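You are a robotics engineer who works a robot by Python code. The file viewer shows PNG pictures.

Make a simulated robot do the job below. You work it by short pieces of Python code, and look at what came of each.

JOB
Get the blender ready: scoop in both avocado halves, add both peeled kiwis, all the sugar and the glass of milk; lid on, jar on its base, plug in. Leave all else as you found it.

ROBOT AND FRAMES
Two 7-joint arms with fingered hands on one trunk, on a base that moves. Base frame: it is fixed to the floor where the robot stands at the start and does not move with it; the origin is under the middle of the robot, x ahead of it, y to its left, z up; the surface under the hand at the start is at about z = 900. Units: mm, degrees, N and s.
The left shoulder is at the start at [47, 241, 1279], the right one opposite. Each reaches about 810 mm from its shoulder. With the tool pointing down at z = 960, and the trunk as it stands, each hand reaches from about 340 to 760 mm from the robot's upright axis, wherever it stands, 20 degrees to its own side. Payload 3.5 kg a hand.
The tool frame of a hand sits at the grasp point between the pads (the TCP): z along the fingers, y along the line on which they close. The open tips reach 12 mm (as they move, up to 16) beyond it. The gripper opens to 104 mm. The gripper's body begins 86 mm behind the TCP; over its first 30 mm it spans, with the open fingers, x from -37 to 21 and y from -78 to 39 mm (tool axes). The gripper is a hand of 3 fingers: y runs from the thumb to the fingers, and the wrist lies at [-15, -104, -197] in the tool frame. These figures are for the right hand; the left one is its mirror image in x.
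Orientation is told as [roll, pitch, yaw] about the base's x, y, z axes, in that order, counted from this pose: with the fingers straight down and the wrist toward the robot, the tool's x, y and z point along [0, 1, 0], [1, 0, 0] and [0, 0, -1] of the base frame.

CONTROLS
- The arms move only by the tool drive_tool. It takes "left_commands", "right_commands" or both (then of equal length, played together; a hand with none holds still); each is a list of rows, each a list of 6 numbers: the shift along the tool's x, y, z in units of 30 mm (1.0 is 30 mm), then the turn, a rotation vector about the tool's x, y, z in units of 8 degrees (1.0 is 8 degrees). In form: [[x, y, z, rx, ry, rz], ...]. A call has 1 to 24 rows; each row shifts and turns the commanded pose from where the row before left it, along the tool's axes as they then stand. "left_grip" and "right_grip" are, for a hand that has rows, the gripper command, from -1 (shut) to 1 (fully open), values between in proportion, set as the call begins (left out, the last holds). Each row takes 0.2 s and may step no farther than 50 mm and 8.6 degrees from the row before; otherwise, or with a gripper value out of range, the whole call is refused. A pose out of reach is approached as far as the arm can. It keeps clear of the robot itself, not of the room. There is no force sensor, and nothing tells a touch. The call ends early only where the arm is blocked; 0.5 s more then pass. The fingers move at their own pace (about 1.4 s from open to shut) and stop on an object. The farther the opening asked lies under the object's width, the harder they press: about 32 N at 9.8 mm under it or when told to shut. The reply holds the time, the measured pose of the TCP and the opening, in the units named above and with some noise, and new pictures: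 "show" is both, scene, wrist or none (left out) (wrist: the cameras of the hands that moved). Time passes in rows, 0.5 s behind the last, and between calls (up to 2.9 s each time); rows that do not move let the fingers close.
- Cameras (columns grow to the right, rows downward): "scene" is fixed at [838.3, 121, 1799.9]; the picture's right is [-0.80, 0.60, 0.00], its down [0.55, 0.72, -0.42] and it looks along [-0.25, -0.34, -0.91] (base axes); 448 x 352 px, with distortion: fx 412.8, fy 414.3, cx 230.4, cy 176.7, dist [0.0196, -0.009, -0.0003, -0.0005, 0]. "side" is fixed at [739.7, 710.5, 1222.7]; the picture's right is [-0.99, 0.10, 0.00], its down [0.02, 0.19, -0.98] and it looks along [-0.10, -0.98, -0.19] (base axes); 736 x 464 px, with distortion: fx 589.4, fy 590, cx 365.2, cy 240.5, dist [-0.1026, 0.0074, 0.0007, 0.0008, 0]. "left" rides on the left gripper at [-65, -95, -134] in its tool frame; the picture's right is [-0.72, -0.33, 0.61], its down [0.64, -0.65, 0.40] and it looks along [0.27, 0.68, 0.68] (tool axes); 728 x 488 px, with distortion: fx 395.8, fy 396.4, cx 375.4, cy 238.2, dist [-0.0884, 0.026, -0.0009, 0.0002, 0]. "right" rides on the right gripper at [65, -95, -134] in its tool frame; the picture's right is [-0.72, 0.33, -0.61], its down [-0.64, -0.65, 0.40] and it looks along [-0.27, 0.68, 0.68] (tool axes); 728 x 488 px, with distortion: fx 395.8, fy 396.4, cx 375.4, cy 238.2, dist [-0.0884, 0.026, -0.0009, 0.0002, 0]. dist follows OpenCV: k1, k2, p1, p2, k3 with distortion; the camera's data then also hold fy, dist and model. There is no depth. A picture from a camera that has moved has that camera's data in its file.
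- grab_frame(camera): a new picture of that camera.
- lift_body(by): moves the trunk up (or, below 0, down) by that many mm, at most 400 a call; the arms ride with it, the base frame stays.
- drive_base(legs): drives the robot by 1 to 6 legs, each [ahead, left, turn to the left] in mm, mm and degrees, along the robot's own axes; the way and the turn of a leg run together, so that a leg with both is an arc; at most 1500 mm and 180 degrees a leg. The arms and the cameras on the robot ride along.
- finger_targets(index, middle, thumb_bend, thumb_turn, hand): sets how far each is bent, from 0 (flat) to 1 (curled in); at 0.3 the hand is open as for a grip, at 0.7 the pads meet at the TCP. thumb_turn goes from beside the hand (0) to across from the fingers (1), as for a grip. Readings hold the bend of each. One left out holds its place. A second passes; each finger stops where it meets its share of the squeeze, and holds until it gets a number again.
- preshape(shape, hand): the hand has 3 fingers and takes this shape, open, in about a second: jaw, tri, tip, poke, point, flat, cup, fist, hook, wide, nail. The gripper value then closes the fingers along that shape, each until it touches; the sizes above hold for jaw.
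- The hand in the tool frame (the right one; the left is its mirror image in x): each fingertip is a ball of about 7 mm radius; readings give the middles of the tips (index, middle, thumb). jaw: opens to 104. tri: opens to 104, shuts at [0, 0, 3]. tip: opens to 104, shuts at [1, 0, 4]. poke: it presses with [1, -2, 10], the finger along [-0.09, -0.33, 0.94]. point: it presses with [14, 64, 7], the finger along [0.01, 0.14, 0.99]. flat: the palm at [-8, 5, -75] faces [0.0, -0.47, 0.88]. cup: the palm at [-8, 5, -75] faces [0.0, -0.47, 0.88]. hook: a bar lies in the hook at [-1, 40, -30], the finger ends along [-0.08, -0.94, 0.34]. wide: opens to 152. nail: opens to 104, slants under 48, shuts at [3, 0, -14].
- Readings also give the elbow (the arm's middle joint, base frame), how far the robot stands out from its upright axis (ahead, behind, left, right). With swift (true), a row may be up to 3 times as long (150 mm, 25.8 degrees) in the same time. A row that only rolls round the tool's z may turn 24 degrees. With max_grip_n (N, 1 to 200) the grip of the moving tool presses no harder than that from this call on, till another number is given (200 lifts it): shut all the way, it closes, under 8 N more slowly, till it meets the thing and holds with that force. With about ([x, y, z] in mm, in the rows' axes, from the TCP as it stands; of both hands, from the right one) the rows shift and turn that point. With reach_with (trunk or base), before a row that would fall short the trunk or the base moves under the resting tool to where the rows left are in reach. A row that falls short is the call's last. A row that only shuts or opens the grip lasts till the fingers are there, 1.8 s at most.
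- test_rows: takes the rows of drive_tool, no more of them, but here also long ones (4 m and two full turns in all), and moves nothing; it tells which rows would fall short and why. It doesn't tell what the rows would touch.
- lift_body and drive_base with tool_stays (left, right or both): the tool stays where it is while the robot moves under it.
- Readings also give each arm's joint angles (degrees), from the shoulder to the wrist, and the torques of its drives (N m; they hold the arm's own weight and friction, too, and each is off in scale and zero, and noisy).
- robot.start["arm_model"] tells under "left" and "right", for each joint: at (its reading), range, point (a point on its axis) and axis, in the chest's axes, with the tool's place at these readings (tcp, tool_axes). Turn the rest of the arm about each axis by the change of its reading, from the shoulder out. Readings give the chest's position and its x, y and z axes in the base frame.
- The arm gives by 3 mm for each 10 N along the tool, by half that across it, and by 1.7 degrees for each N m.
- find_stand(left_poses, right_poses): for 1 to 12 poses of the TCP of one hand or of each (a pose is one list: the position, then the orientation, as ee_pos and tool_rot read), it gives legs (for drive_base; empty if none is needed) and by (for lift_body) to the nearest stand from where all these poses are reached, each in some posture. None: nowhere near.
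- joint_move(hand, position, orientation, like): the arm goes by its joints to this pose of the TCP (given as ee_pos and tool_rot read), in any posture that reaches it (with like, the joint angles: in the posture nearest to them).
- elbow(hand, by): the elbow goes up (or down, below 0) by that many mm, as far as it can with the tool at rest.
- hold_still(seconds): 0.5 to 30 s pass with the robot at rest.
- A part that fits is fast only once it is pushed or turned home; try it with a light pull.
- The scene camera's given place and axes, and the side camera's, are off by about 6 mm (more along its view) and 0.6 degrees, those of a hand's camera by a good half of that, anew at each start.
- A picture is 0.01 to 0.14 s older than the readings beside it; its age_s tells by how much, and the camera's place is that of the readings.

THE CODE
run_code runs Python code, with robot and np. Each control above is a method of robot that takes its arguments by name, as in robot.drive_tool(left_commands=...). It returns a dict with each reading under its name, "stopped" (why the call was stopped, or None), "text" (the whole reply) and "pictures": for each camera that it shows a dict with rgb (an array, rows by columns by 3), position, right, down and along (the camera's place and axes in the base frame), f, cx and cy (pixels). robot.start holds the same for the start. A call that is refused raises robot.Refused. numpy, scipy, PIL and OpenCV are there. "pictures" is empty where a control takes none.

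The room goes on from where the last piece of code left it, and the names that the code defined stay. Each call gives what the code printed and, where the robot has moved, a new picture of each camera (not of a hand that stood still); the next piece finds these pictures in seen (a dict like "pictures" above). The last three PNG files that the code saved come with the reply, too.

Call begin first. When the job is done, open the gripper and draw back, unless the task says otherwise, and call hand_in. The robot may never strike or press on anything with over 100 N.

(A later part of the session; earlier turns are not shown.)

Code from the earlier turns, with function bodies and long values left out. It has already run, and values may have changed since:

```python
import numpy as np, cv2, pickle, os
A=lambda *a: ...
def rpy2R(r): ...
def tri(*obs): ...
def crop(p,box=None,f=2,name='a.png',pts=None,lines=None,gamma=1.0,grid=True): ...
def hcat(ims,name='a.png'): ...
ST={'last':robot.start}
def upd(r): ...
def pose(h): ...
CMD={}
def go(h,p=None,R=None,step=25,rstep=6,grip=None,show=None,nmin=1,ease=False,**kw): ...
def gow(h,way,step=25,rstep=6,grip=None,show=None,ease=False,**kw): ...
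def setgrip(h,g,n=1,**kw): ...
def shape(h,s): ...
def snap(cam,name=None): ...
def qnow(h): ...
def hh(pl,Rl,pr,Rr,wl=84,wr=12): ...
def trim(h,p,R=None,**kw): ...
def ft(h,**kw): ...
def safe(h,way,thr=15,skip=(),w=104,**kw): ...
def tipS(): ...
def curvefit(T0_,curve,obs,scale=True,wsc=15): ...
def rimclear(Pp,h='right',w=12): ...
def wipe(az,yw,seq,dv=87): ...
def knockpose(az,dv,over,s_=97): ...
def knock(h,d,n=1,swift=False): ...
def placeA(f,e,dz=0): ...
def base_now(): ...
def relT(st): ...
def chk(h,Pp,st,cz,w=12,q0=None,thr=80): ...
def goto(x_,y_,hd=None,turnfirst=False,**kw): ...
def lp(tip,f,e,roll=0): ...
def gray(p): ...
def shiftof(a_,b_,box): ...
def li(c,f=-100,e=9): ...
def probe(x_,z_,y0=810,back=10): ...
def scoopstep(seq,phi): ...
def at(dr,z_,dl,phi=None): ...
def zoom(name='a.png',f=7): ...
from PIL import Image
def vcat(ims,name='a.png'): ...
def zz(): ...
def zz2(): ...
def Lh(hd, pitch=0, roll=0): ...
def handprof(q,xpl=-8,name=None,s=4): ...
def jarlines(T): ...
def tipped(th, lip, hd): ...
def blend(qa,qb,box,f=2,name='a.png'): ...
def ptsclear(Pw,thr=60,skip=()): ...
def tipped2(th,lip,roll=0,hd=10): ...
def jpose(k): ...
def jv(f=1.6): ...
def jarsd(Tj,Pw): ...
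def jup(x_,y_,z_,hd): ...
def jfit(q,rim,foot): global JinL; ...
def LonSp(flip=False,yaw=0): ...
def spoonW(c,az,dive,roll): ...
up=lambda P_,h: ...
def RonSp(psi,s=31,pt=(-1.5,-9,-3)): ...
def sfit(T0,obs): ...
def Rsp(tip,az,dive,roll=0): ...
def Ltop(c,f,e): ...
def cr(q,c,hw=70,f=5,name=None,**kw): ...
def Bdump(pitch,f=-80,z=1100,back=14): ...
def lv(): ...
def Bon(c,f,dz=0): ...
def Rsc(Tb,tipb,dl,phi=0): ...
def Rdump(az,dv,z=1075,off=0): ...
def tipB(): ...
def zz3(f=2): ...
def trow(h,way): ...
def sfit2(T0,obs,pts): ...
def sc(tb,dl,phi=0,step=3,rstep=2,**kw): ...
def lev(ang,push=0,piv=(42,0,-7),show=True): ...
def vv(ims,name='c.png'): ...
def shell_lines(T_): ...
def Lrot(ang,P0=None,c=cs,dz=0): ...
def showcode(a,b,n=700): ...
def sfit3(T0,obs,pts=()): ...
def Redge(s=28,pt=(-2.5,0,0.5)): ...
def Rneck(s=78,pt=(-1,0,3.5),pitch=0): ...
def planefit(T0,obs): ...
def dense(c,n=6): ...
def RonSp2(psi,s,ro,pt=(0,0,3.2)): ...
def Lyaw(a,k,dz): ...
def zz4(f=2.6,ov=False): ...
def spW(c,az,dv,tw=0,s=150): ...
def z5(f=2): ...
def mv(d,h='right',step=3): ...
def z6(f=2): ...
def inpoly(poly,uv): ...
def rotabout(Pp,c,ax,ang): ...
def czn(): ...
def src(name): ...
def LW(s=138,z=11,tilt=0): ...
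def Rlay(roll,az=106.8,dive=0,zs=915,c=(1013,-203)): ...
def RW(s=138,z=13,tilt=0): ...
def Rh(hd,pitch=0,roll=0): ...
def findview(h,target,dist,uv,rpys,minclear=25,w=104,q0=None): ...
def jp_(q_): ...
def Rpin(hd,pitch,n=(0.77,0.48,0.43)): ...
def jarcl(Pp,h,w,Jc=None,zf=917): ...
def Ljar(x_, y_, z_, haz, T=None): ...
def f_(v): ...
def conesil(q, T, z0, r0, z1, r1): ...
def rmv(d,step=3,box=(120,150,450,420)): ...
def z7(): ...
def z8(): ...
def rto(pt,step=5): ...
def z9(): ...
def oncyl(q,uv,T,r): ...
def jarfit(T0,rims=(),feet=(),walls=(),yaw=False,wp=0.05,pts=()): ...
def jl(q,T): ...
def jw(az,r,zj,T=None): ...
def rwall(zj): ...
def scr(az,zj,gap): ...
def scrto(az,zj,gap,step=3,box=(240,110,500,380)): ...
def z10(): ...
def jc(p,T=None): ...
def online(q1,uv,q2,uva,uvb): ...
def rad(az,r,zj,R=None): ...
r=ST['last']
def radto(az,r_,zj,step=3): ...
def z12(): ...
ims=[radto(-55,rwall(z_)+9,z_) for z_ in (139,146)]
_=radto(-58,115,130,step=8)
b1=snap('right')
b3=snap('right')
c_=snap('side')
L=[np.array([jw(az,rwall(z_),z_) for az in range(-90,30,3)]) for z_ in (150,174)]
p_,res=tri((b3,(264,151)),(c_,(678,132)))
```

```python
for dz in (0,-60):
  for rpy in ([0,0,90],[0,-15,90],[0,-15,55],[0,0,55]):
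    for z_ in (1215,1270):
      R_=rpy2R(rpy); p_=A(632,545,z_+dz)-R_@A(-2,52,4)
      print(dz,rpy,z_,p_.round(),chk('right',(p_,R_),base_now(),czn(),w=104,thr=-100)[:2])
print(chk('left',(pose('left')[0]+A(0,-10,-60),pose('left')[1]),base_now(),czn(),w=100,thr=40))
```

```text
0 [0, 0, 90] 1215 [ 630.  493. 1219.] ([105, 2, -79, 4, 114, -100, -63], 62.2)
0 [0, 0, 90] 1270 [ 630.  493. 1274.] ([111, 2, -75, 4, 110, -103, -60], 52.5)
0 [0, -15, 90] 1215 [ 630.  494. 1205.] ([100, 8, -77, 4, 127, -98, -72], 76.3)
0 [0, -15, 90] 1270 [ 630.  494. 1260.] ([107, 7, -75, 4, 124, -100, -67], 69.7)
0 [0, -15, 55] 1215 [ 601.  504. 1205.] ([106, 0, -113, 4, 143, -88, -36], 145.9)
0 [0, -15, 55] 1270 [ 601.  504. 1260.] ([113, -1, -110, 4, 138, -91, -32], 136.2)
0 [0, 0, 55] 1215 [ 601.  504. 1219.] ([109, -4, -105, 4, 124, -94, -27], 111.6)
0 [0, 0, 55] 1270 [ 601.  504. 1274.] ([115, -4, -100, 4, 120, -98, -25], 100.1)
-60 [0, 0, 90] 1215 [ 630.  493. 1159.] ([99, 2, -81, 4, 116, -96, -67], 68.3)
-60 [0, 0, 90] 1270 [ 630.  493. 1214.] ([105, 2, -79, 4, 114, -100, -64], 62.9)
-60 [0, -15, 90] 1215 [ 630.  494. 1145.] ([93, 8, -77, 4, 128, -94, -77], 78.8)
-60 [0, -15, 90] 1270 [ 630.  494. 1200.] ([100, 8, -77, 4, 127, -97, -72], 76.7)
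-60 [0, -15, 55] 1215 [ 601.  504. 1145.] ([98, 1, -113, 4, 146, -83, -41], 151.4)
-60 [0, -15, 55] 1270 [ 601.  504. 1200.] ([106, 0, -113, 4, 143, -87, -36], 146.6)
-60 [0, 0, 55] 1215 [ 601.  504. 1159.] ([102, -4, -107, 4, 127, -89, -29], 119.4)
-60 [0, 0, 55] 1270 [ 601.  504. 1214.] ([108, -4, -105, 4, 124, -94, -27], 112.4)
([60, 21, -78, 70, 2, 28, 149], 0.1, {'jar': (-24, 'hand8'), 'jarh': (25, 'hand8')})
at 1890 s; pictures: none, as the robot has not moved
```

```python
print(qnow('right').round())
for dz in (0,-60):
  for rpy in ([0,0,90],[0,-15,90],[0,-15,55],[0,0,55]):
    for z_ in (1215,1270):
      R_=rpy2R(rpy); p_=A(632,545,z_+dz)-R_@A(-2,52,4)
      print(dz,rpy,z_,p_.round(),chk('right',(p_,R_),base_now(),czn(),w=104,thr=-100,q0=A(90,30,-45,80,70,-95,-30))[:2])
```

```text
[116. -12. -73.  11.  77. -98. -89.]
0 [0, 0, 90] 1215 [ 630.  493. 1219.] ([80, 27, -40, 77, 83, -95, -27], 0.0)
0 [0, 0, 90] 1270 [ 630.  493. 1274.] ([87, 24, -40, 71, 85, -99, -26], 0.2)
0 [0, -15, 90] 1215 [ 630.  494. 1205.] ([68, 32, -33, 85, 88, -83, -31], 0.0)
0 [0, -15, 90] 1270 [ 630.  494. 1260.] ([76, 30, -32, 81, 89, -88, -28], 0.0)
0 [0, -15, 55] 1215 [ 601.  504. 1205.] ([64, 37, -38, 114, 57, -80, 22], 0.0)
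0 [0, -15, 55] 1270 [ 601.  504. 1260.] ([73, 35, -37, 110, 61, -86, 22], 0.0)
0 [0, 0, 55] 1215 [ 601.  504. 1219.] ([76, 30, -43, 101, 64, -95, 20], 0.0)
0 [0, 0, 55] 1270 [ 601.  504. 1274.] ([84, 27, -42, 95, 67, -100, 19], 0.1)
-60 [0, 0, 90] 1215 [ 630.  493. 1159.] ([72, 29, -42, 81, 81, -89, -29], 0.0)
-60 [0, 0, 90] 1270 [ 630.  493. 1214.] ([79, 27, -41, 78, 83, -94, -27], 0.0)
-60 [0, -15, 90] 1215 [ 630.  494. 1145.] ([61, 34, -34, 86, 87, -77, -35], 0.0)
-60 [0, -15, 90] 1270 [ 630.  494. 1200.] ([68, 32, -33, 85, 88, -83, -31], 0.1)
-60 [0, -15, 55] 1215 [ 601.  504. 1145.] ([55, 39, -40, 115, 51, -73, 21], 0.0)
-60 [0, -15, 55] 1270 [ 601.  504. 1200.] ([63, 37, -39, 114, 56, -79, 22], 0.0)
-60 [0, 0, 55] 1215 [ 601.  504. 1159.] ([68, 32, -45, 104, 60, -89, 19], 0.0)
-60 [0, 0, 55] 1270 [ 601.  504. 1214.] ([76, 30, -43, 101, 64, -94, 20], 0.0)
at 1890 s; pictures: none, as the robot has not moved
```

```python
gow('right',[(A(651,496,1335),rpy2R([-30,20,90]))],step=15); print(qnow('right').round())
safe('right',[(A(630,495,1315),[0,-5,90])],thr=10,w=5,step=15)
r=ft('right',index=0.3,middle=0.3,thumb_bend=0.1,thumb_turn=0.0)
print(r['right_fingertips'],[ (k,v) for k,v in r.items() if 'right' in k and 'bend' in k],qnow('right').round())
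```

```text
right at [ 652.1  492.7 1332.4] [-30.1  20.   90. ] w 0.2 err [ 1.1 -3.3 -2.6] [ 0.   -0.09  0.03]
[108.  24. -68.  76.  80. -94. -34.]
right at [ 633.   493.4 1313.7] [ 0.1 -5.3 89.9] w 0.2 err [ 3.  -1.6 -1.3] [ 0.3   0.1  -0.09]
[[6.3, 12.2, 5.7], [-9.8, 16.6, 6.9], [8.6, -39.5, 5.5]] [('right_bend', [0.61, 0.61, 0.33, 0.94])] [ 97.  30. -55.  68. 100. -89. -28.]
at 1897 s; pictures: scene, right, side
```

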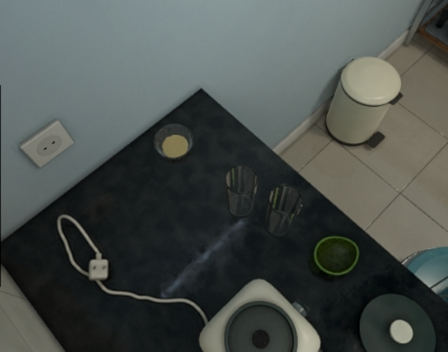

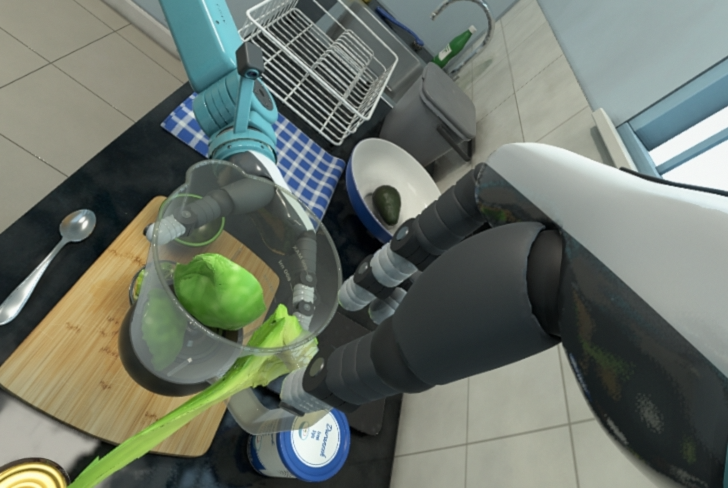

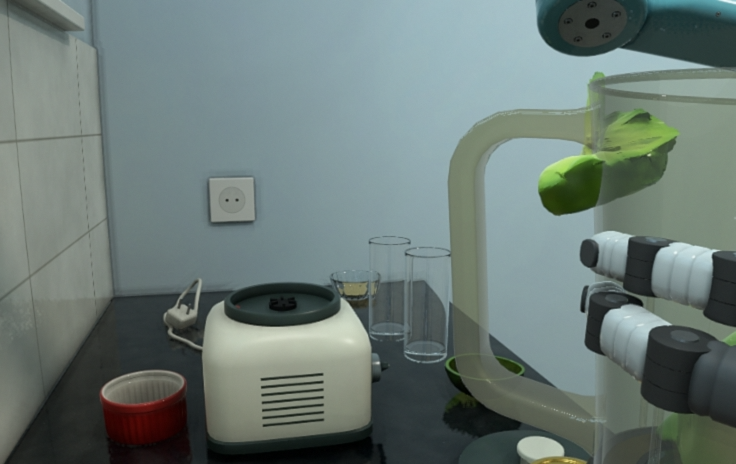

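```python
setgrip('right',1,1,max_grip_n=30)
r=ft('right',index=0.3,middle=0.3,thumb_bend=0.1,thumb_turn=0.0)
r=ft('right',index=0.3,middle=0.3,thumb_bend=0.1,thumb_turn=0.0)
print(r['right_fingertips'],r['right_bend'])
```

```text
right at [ 630.8  491.3 1312.5] [ 0.1 -5.1 89.9] w 103.1 err [ 0.8 -3.7 -2.5] [ 0.1   0.1  -0.09]
[[5.9, 57.5, 2.3], [-10.7, 59.3, 4.8], [96.0, -57.1, -55.2]] [0.3, 0.3, 0.12, 0.25]
at 1901 s; pictures: scene, right, side
```

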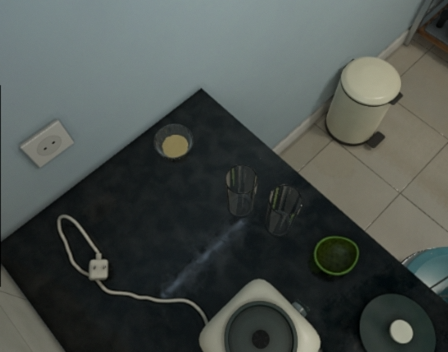

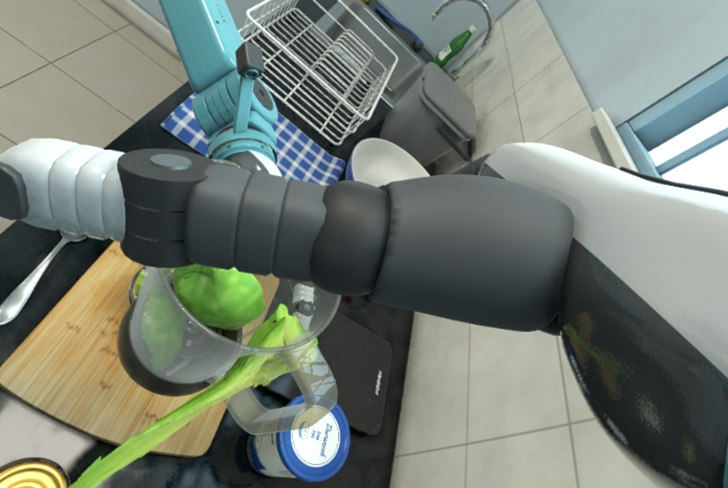

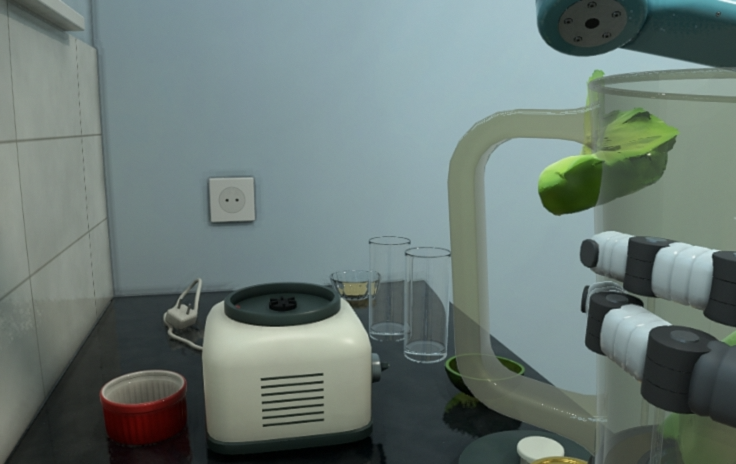

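```python
MT=A(-10.5,59,4.5)
def pad(az,r_,zj,yaw=None,pit=-5):
    R=rpy2R([0,pit,az+90 if yaw is None else yaw]); return (jw(az,r_,zj)-R@MT,R)
p_,R_=pad(14,44,215,yaw=95)
print(chk('right',(p_,R_),base_now(),czn(),w=104,thr=40), hh(*CMD['left'],p_,R_,100,104))
p2,R2=pad(14,44,147,yaw=95); print(hh(*CMD['left'],p2,R2,100,104))
gow('right',[(p_,R_)],step=10); trim('right',p_); offR=CMD['right'][0]-p_
def z13():
    a=crop(snap('left'),(330,60,630,340),2,None,gamma=.7); b=crop(snap('side'),(490,10,736,290),2,None,gamma=.8); c_=crop(snap('right'),(130,170,430,450),2,None,gamma=.7)
    im=Image.new('RGB',(a.width+b.width+c_.width,a.height)); im.paste(a,(0,0)); im.paste(b,(a.width,0)); im.paste(c_,(a.width+b.width,0)); return im
def padto(az,r_,zj,yaw=None,step=3):
    p,R=pad(az,r_,zj,yaw); go('right',p+offR,R,step=step,rstep=3); r=ST['last']
    print('   R',r['right_joint torques'],'L',r['left_joint torques'],'dev',(pose('right')[0]-p).round(1),r['right_fingertips'][:2])
    return z13()
vv([z13(),padto(14,44,180,95,5)])
```

```text
([93, 31, -55, 71, 101, -88, -33], 0.0, {'jar': (27, 'hand8')}) (74, 'hand7', 'hand8')
(10, 'hand8', 'hand8')
right at [ 629.7  495.  1272.4] [ 0.1 -5.  94.9] w 153.9 err [ 1.05 -2.58 -2.42] [-0.01  0.1  -0.09]
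right at [ 628.4  496.4 1273.7] [ 0.1 -5.  94.9] w 154.0 err [ 0.79 -3.77 -3.53] [-0.01  0.1  -0.09]
right at [ 629.3  498.1 1238.5] [ 0.1 -5.  94.9] w 154.3 err [ 1.56 -2.29 -3.73] [-0.01  0.1  -0.09]
   R [14.34, 0.36, 4.31, 1.62, 0.4, 0.53, 0.02] L [17.44, -0.89, 9.22, 3.49, 0.95, 1.0, 0.07] dev [ 0.5  0.3 -1.3] [[5.9, 57.5, 2.3], [-10.7, 59.3, 4.8]]
at 1905 s; pictures: scene, right, side, c.png
```

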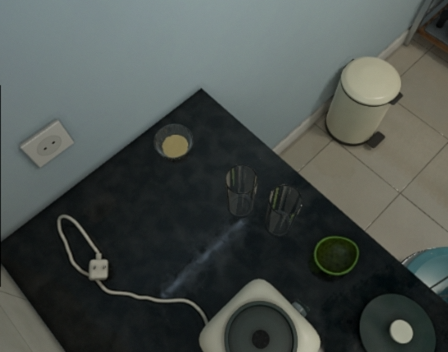

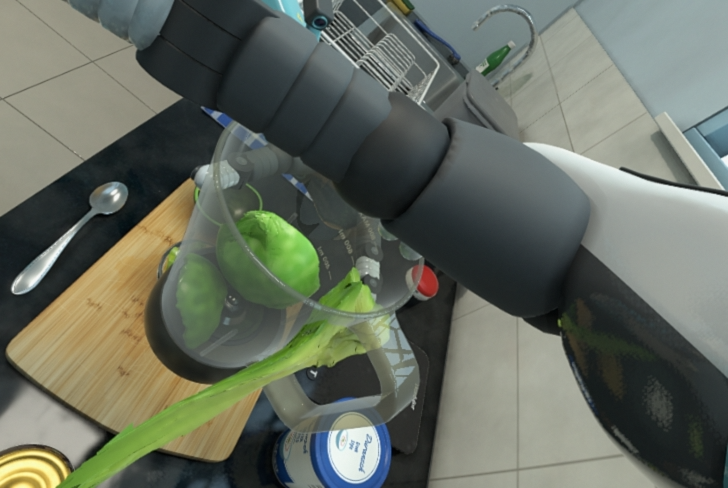

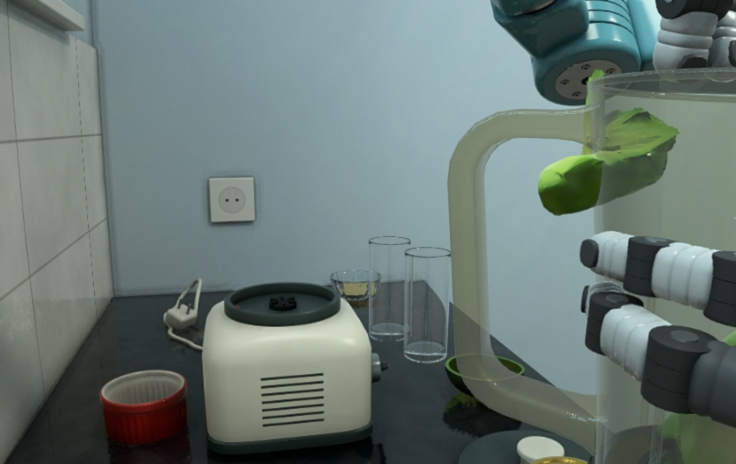

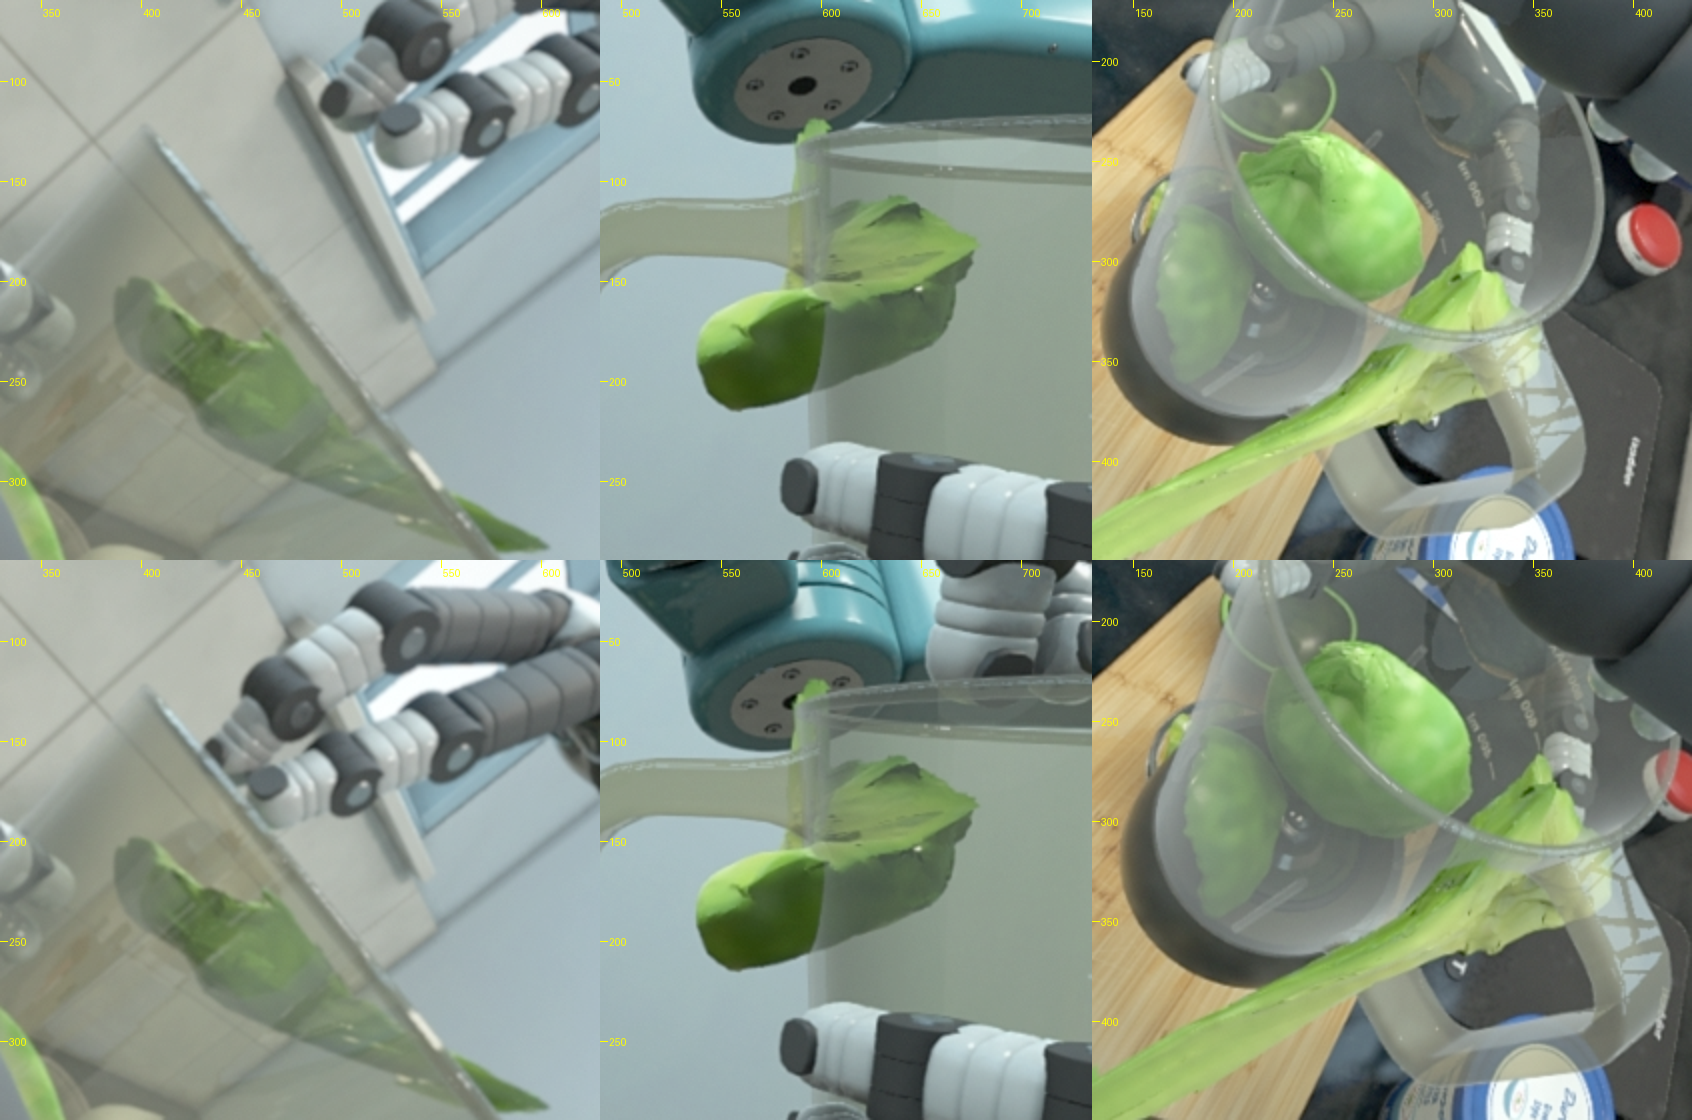

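```python
ims=[padto(14,45,143,95,5),padto(2,46,143,88),padto(-8,46,143,80)]
vv(ims)
```

```text
right at [ 631.6  497.2 1201.7] [ 0.1 -5.  94.9] w 154.8 err [ 2.65 -3.27 -3.54] [-0.01  0.1  -0.09]
   R [14.23, 0.56, 4.37, 1.15, 0.32, 0.54, 0.03] L [17.8, -1.07, 8.92, 3.27, 0.94, 1.1, 0.1] dev [ 1.6 -0.7 -1.1] [[5.9, 57.5, 2.3], [-10.7, 59.3, 4.8]]
right at [ 624.9  489.9 1201.3] [ 0.  -5.  88.2] w 154.9 err [ 0.9  -2.48 -3.94] [0.  0.  0.2]
   R [13.19, 2.44, 4.55, 0.76, -0.37, 0.75, 0.16] L [17.37, -0.36, 9.09, 3.88, 0.96, 1.36, 0.03] dev [-0.1  0.1 -1.5] [[5.9, 57.5, 2.3], [-10.7, 59.3, 4.8]]
right at [ 616.3  484.4 1200.7] [-0.1 -5.1 80.2] w 154.6 err [ 0.29 -1.74 -4.15] [ 0.08 -0.12  0.19]
   R [12.66, 3.42, 4.79, -0.07, -0.62, 0.35, 0.09] L [18.81, -0.19, 9.94, 3.47, 1.1, 1.36, 0.07] dev [-0.8  0.8 -1.7] [[6.2, 58.8, 3.1], [-11.9, 58.9, 5.9]]
at 1910 s; pictures: scene, right, side, c.png
```

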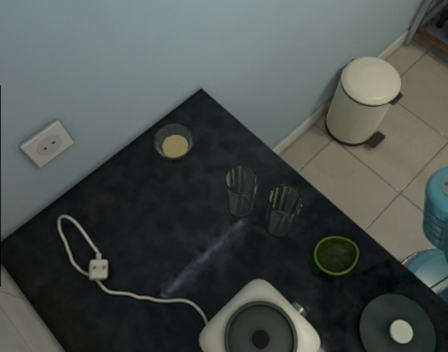

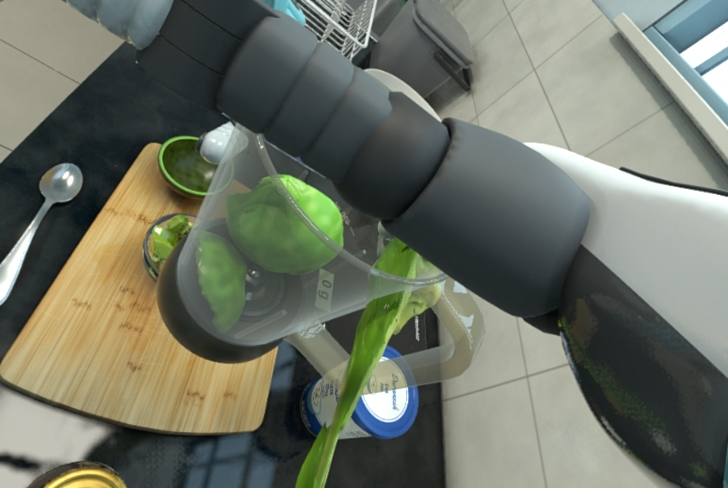

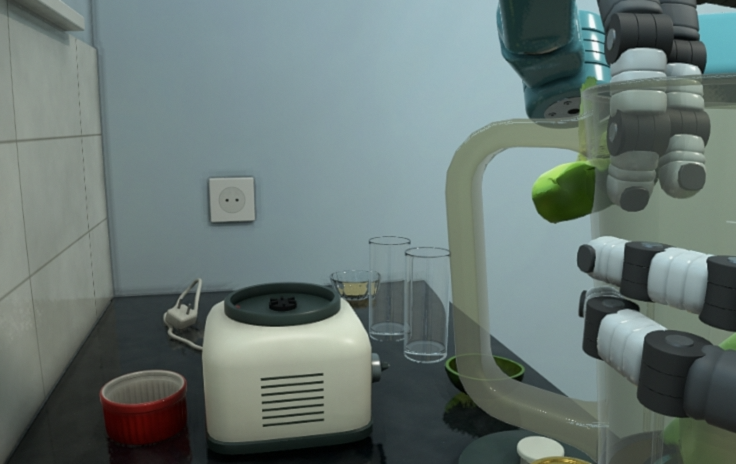

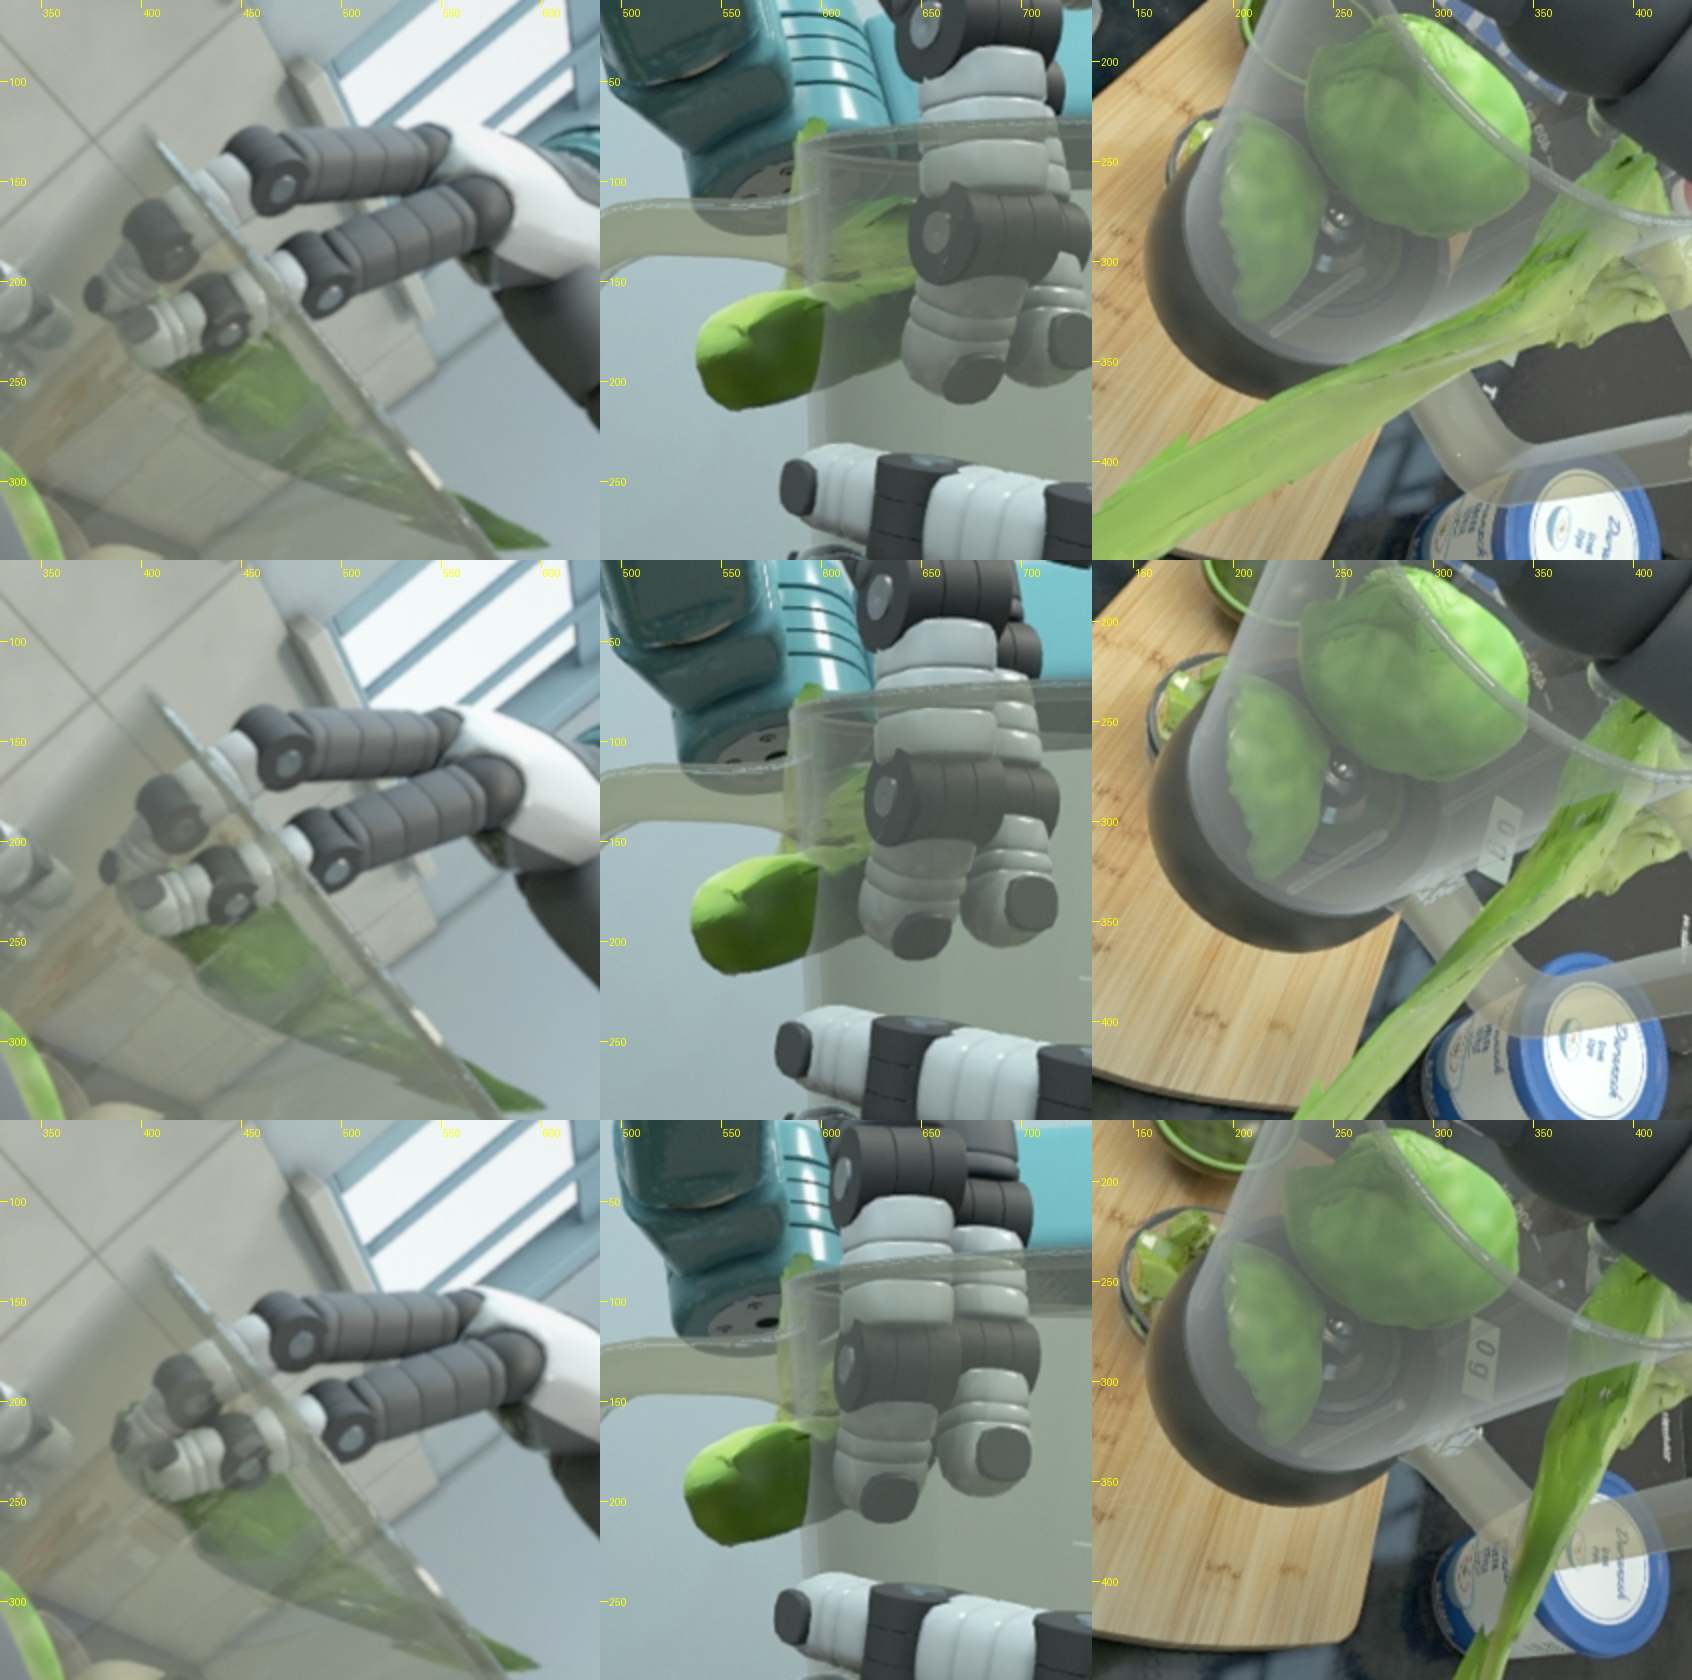

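```python
ims=[padto(-16,44,143,72),padto(-24,44,143,66)]
vv(ims)
```

```text
right at [ 605.4  482.2 1200.5] [-0.1 -5.1 72. ] w 154.8 err [ 1.72 -1.29 -2.25] [ 0.06 -0.13 -0.01]
   R [11.58, 2.06, 4.33, 0.35, -0.15, 0.13, 0.11] L [18.17, 0.33, 10.1, 2.45, 1.24, 0.77, 0.13] dev [0.7 1.3 0.2] [[6.2, 58.8, 3.1], [-10.8, 63.1, 4.0]]
right at [ 597.2  478.5 1200.7] [ 0.  -5.  65.8] w 154.8 err [ 3.07 -1.01 -3.1 ] [ 0.  -0.  -0.2]
   R [12.11, 2.1, 4.31, 0.61, -0.06, -0.15, 0.11] L [18.31, 0.89, 10.11, 1.84, 1.29, 0.39, 0.27] dev [ 2.   1.6 -0.7] [[6.2, 58.8, 3.1], [-10.1, 63.5, 3.1]]
at 1912 s; pictures: scene, right, side, c.png
```

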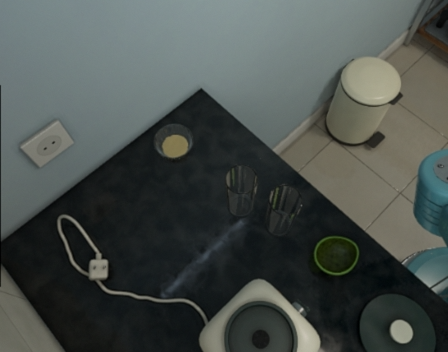

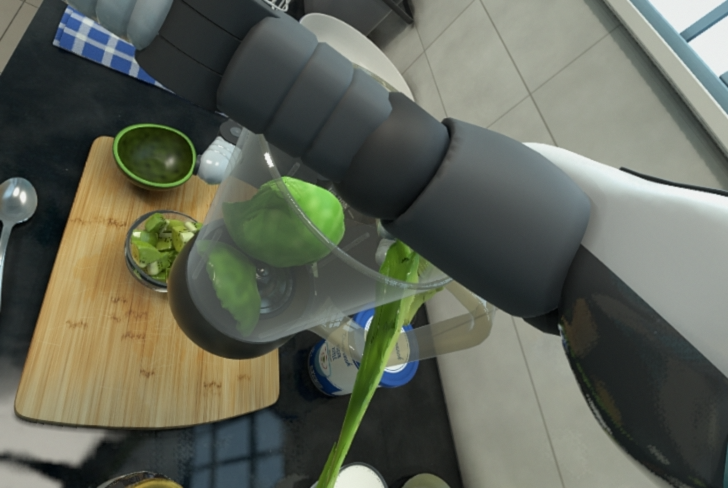

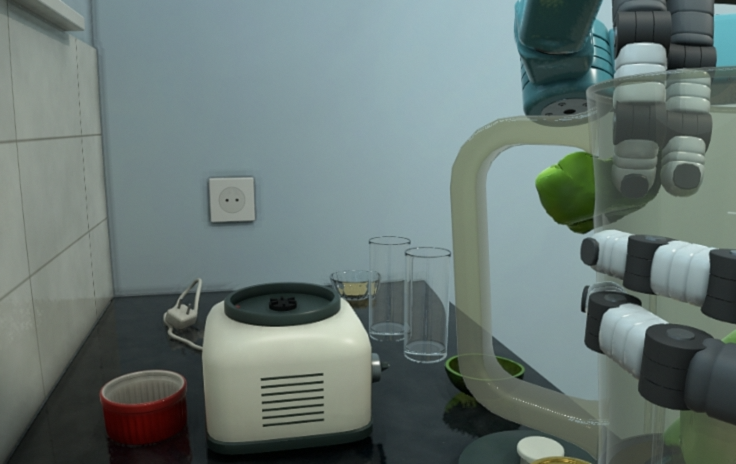

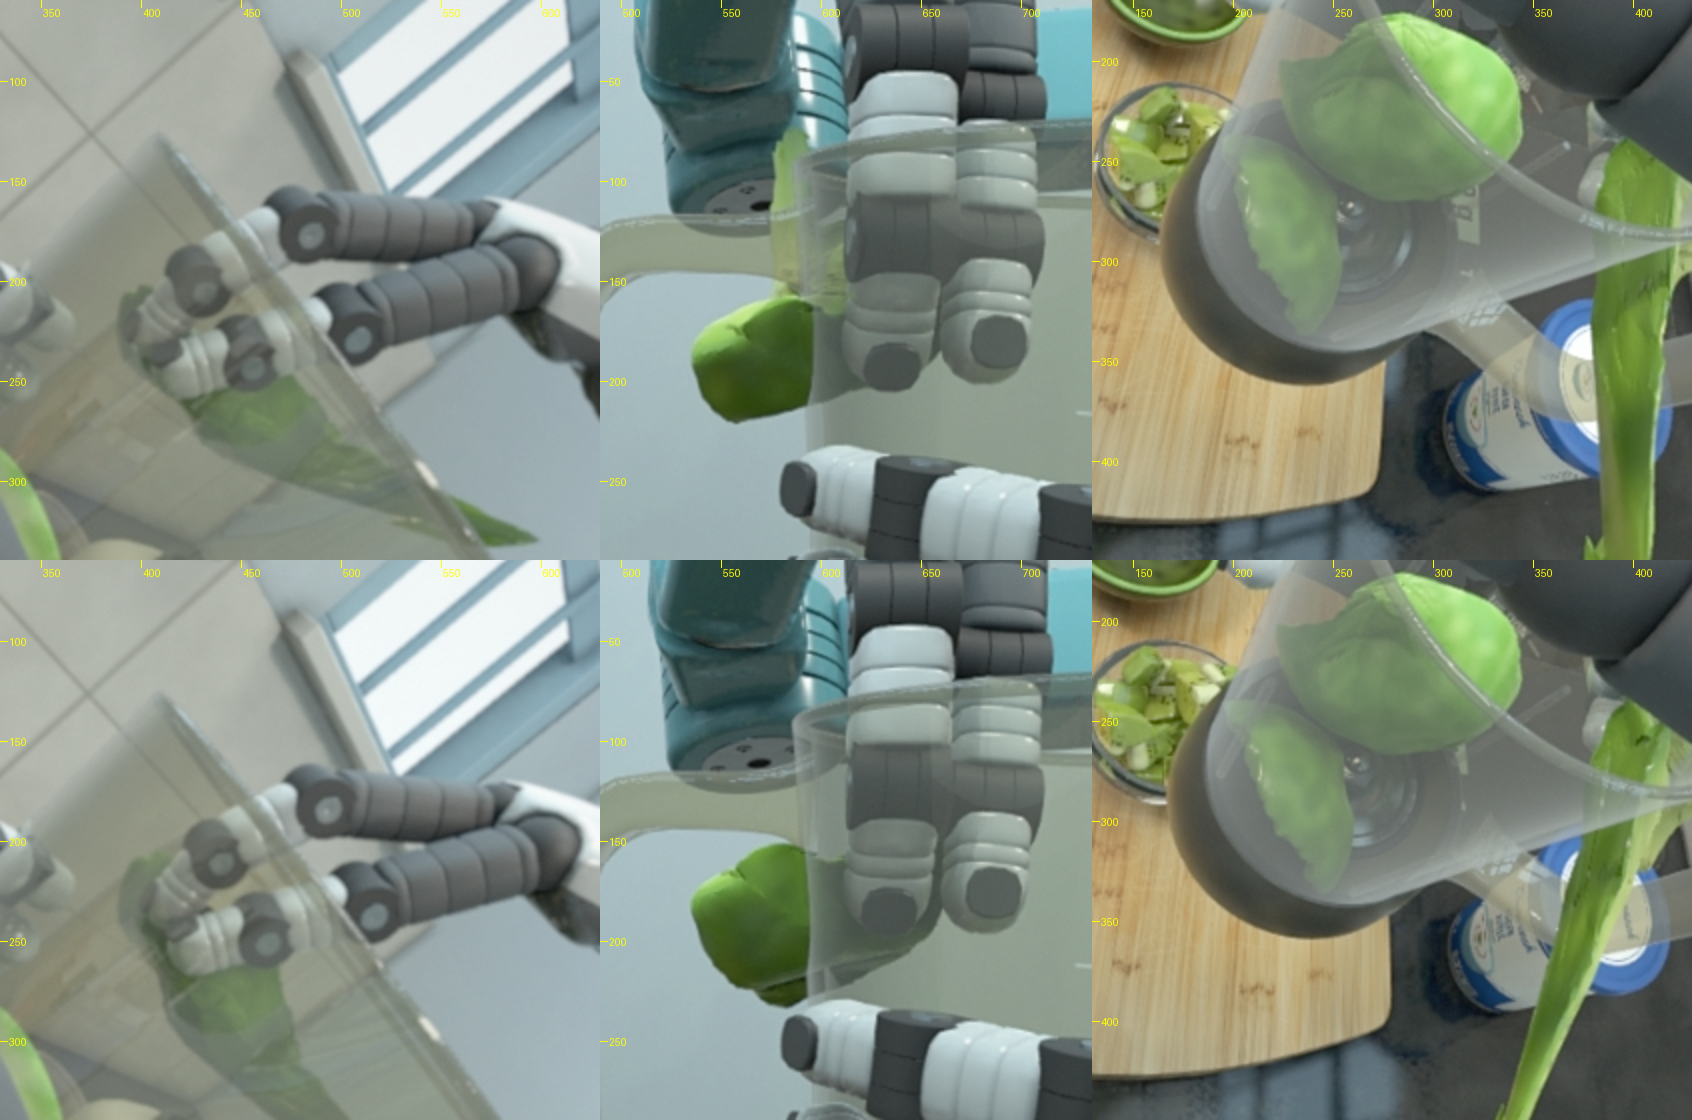

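```python
a=snap('left'); c_=snap('side')
hcat([crop(a,(280,100,640,488),2.5,None,gamma=.7),crop(c_,(480,60,736,330),3.5,None,gamma=.7)],'c.png')
```

```text
at 1912 s; pictures: c.png
```

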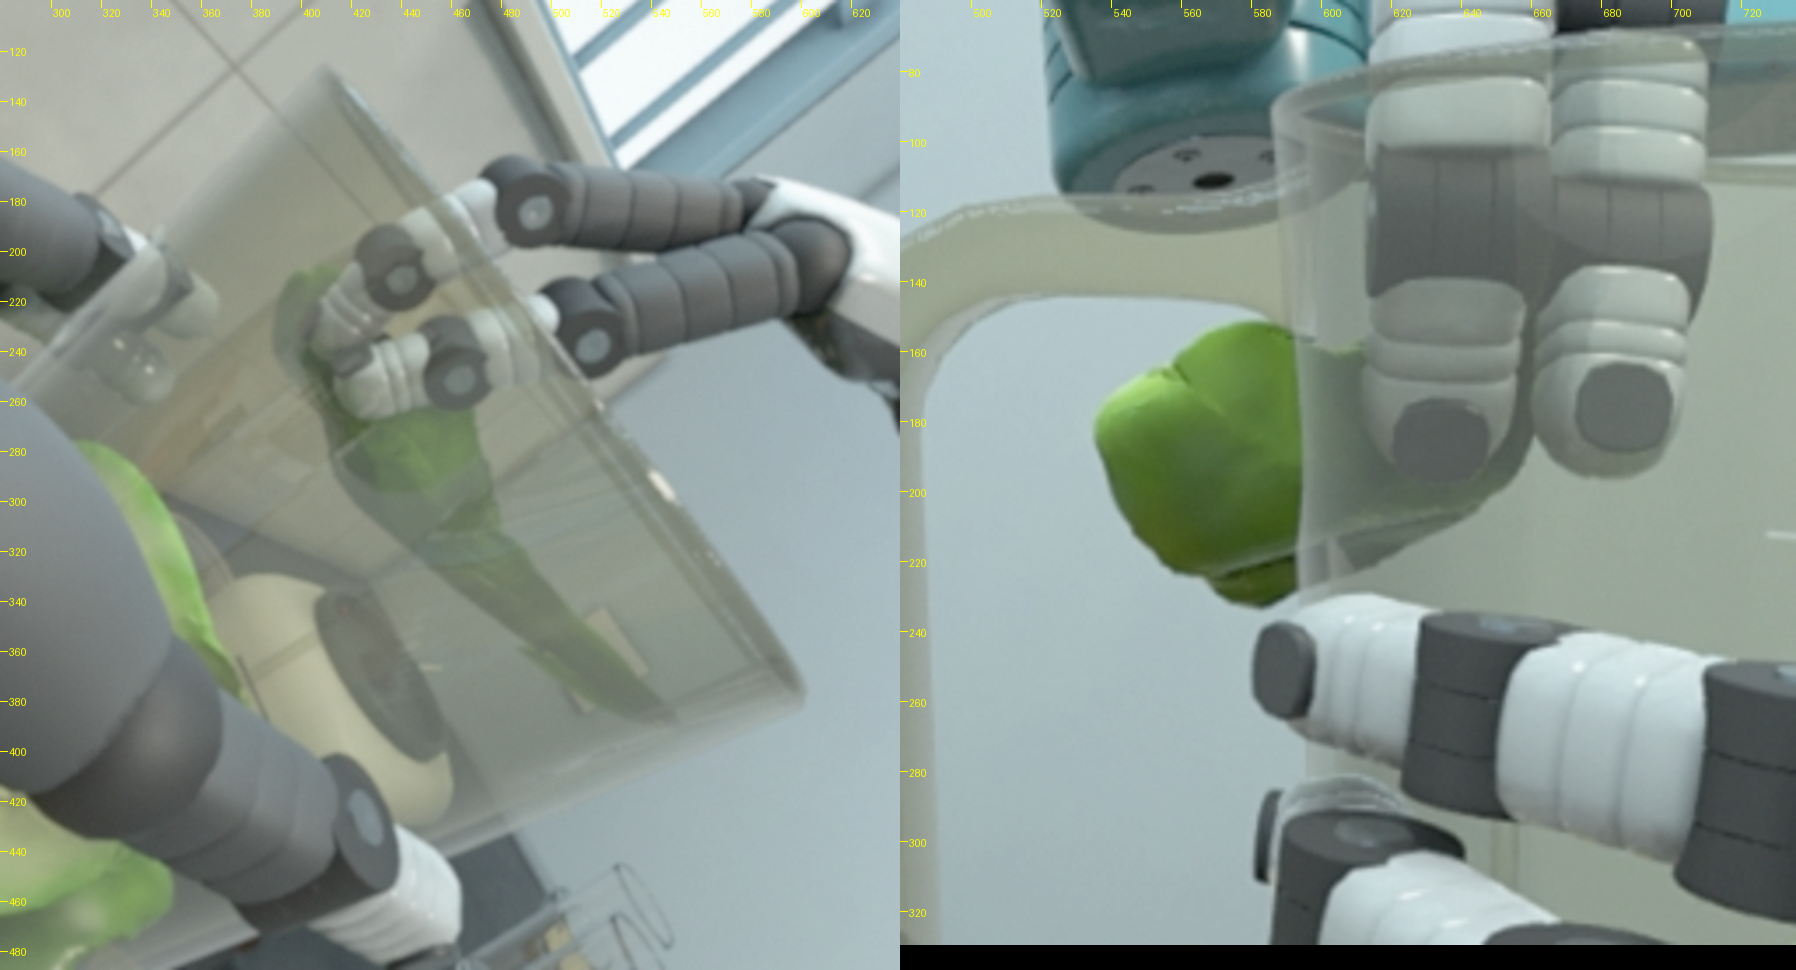

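```python
_=padto(4,43,143,85,5); _=padto(8,43,200,90,8)
gow('right',[(A(630,495,1320),rpy2R([0,-5,90]))],step=12)
shape('right','tri'); setgrip('right',-0.85,2,max_grip_n=30)
gow('right',[(A(651,496,1335),rpy2R([-30,20,90]))],step=15)
b1=snap('right')
gow('right',[(A(660,545,1325),rpy2R([-22,36,112]))],step=15)
b3=snap('right'); c_=snap('side'); a=snap('left'); print(qnow('right').round())
L=[np.array([jw(az,rwall(z_),z_) for az in range(-90,30,3)]) for z_ in (135,174)]
hcat([crop(b1,(100,70,340,310),4,None,gamma=.7),crop(b3,(100,90,340,330),4,None,gamma=.7,lines=L,pts=[jw(az,rwall(135),135) for az in range(-90,30,10)])],'c.png')
```

```text
right at [ 618.4  489.4 1201.5] [ 0.3 -4.9 84.8] w 154.8 err [ 1.87 -2.6  -3.27] [-0.07  0.31 -0.17]
   R [14.08, 0.4, 4.7, 0.97, 0.34, 0.52, 0.11] L [17.4, -1.42, 9.11, 3.67, 0.97, 1.02, 0.12] dev [ 0.8 -0.  -0.9] [[6.2, 58.8, 3.1], [-10.9, 58.3, 3.7]]
right at [ 623.4  492.4 1257.9] [ 0.3 -5.3 89.6] w 154.9 err [ 1.45 -3.21 -3.83] [ 0.3   0.3  -0.37]
   R [13.52, 0.98, 4.38, 1.43, 0.32, 0.6, 0.11] L [17.79, -0.8, 9.15, 3.48, 0.95, 0.98, 0.12] dev [ 0.4 -0.6 -1.4] [[6.2, 58.8, 3.1], [-10.9, 58.3, 3.7]]
right at [ 630.1  493.  1316.6] [ 0.3 -5.2 89.6] w 154.9 err [ 0.1 -2.  -3.4] [ 0.2   0.3  -0.37]
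right at [ 630.3  492.7 1316.5] [ 0.3 -5.2 89.6] w 6.4 err [ 0.3 -2.3 -3.5] [ 0.2   0.3  -0.37]
right at [ 652.8  494.2 1333.4] [-30.1  19.7  89.8] w 6.7 err [ 1.8 -1.8 -1.6] [ 0.3  -0.09 -0.17]
right at [ 662.9  542.1 1323. ] [-22.1  35.8 111.6] w 6.7 err [ 2.9 -2.9 -2. ] [ 0.22 -0.   -0.34]
[ 114.    3.  -74.   42.   83. -100.  -66.]
at 1925 s; pictures: scene, right, side, c.png
```

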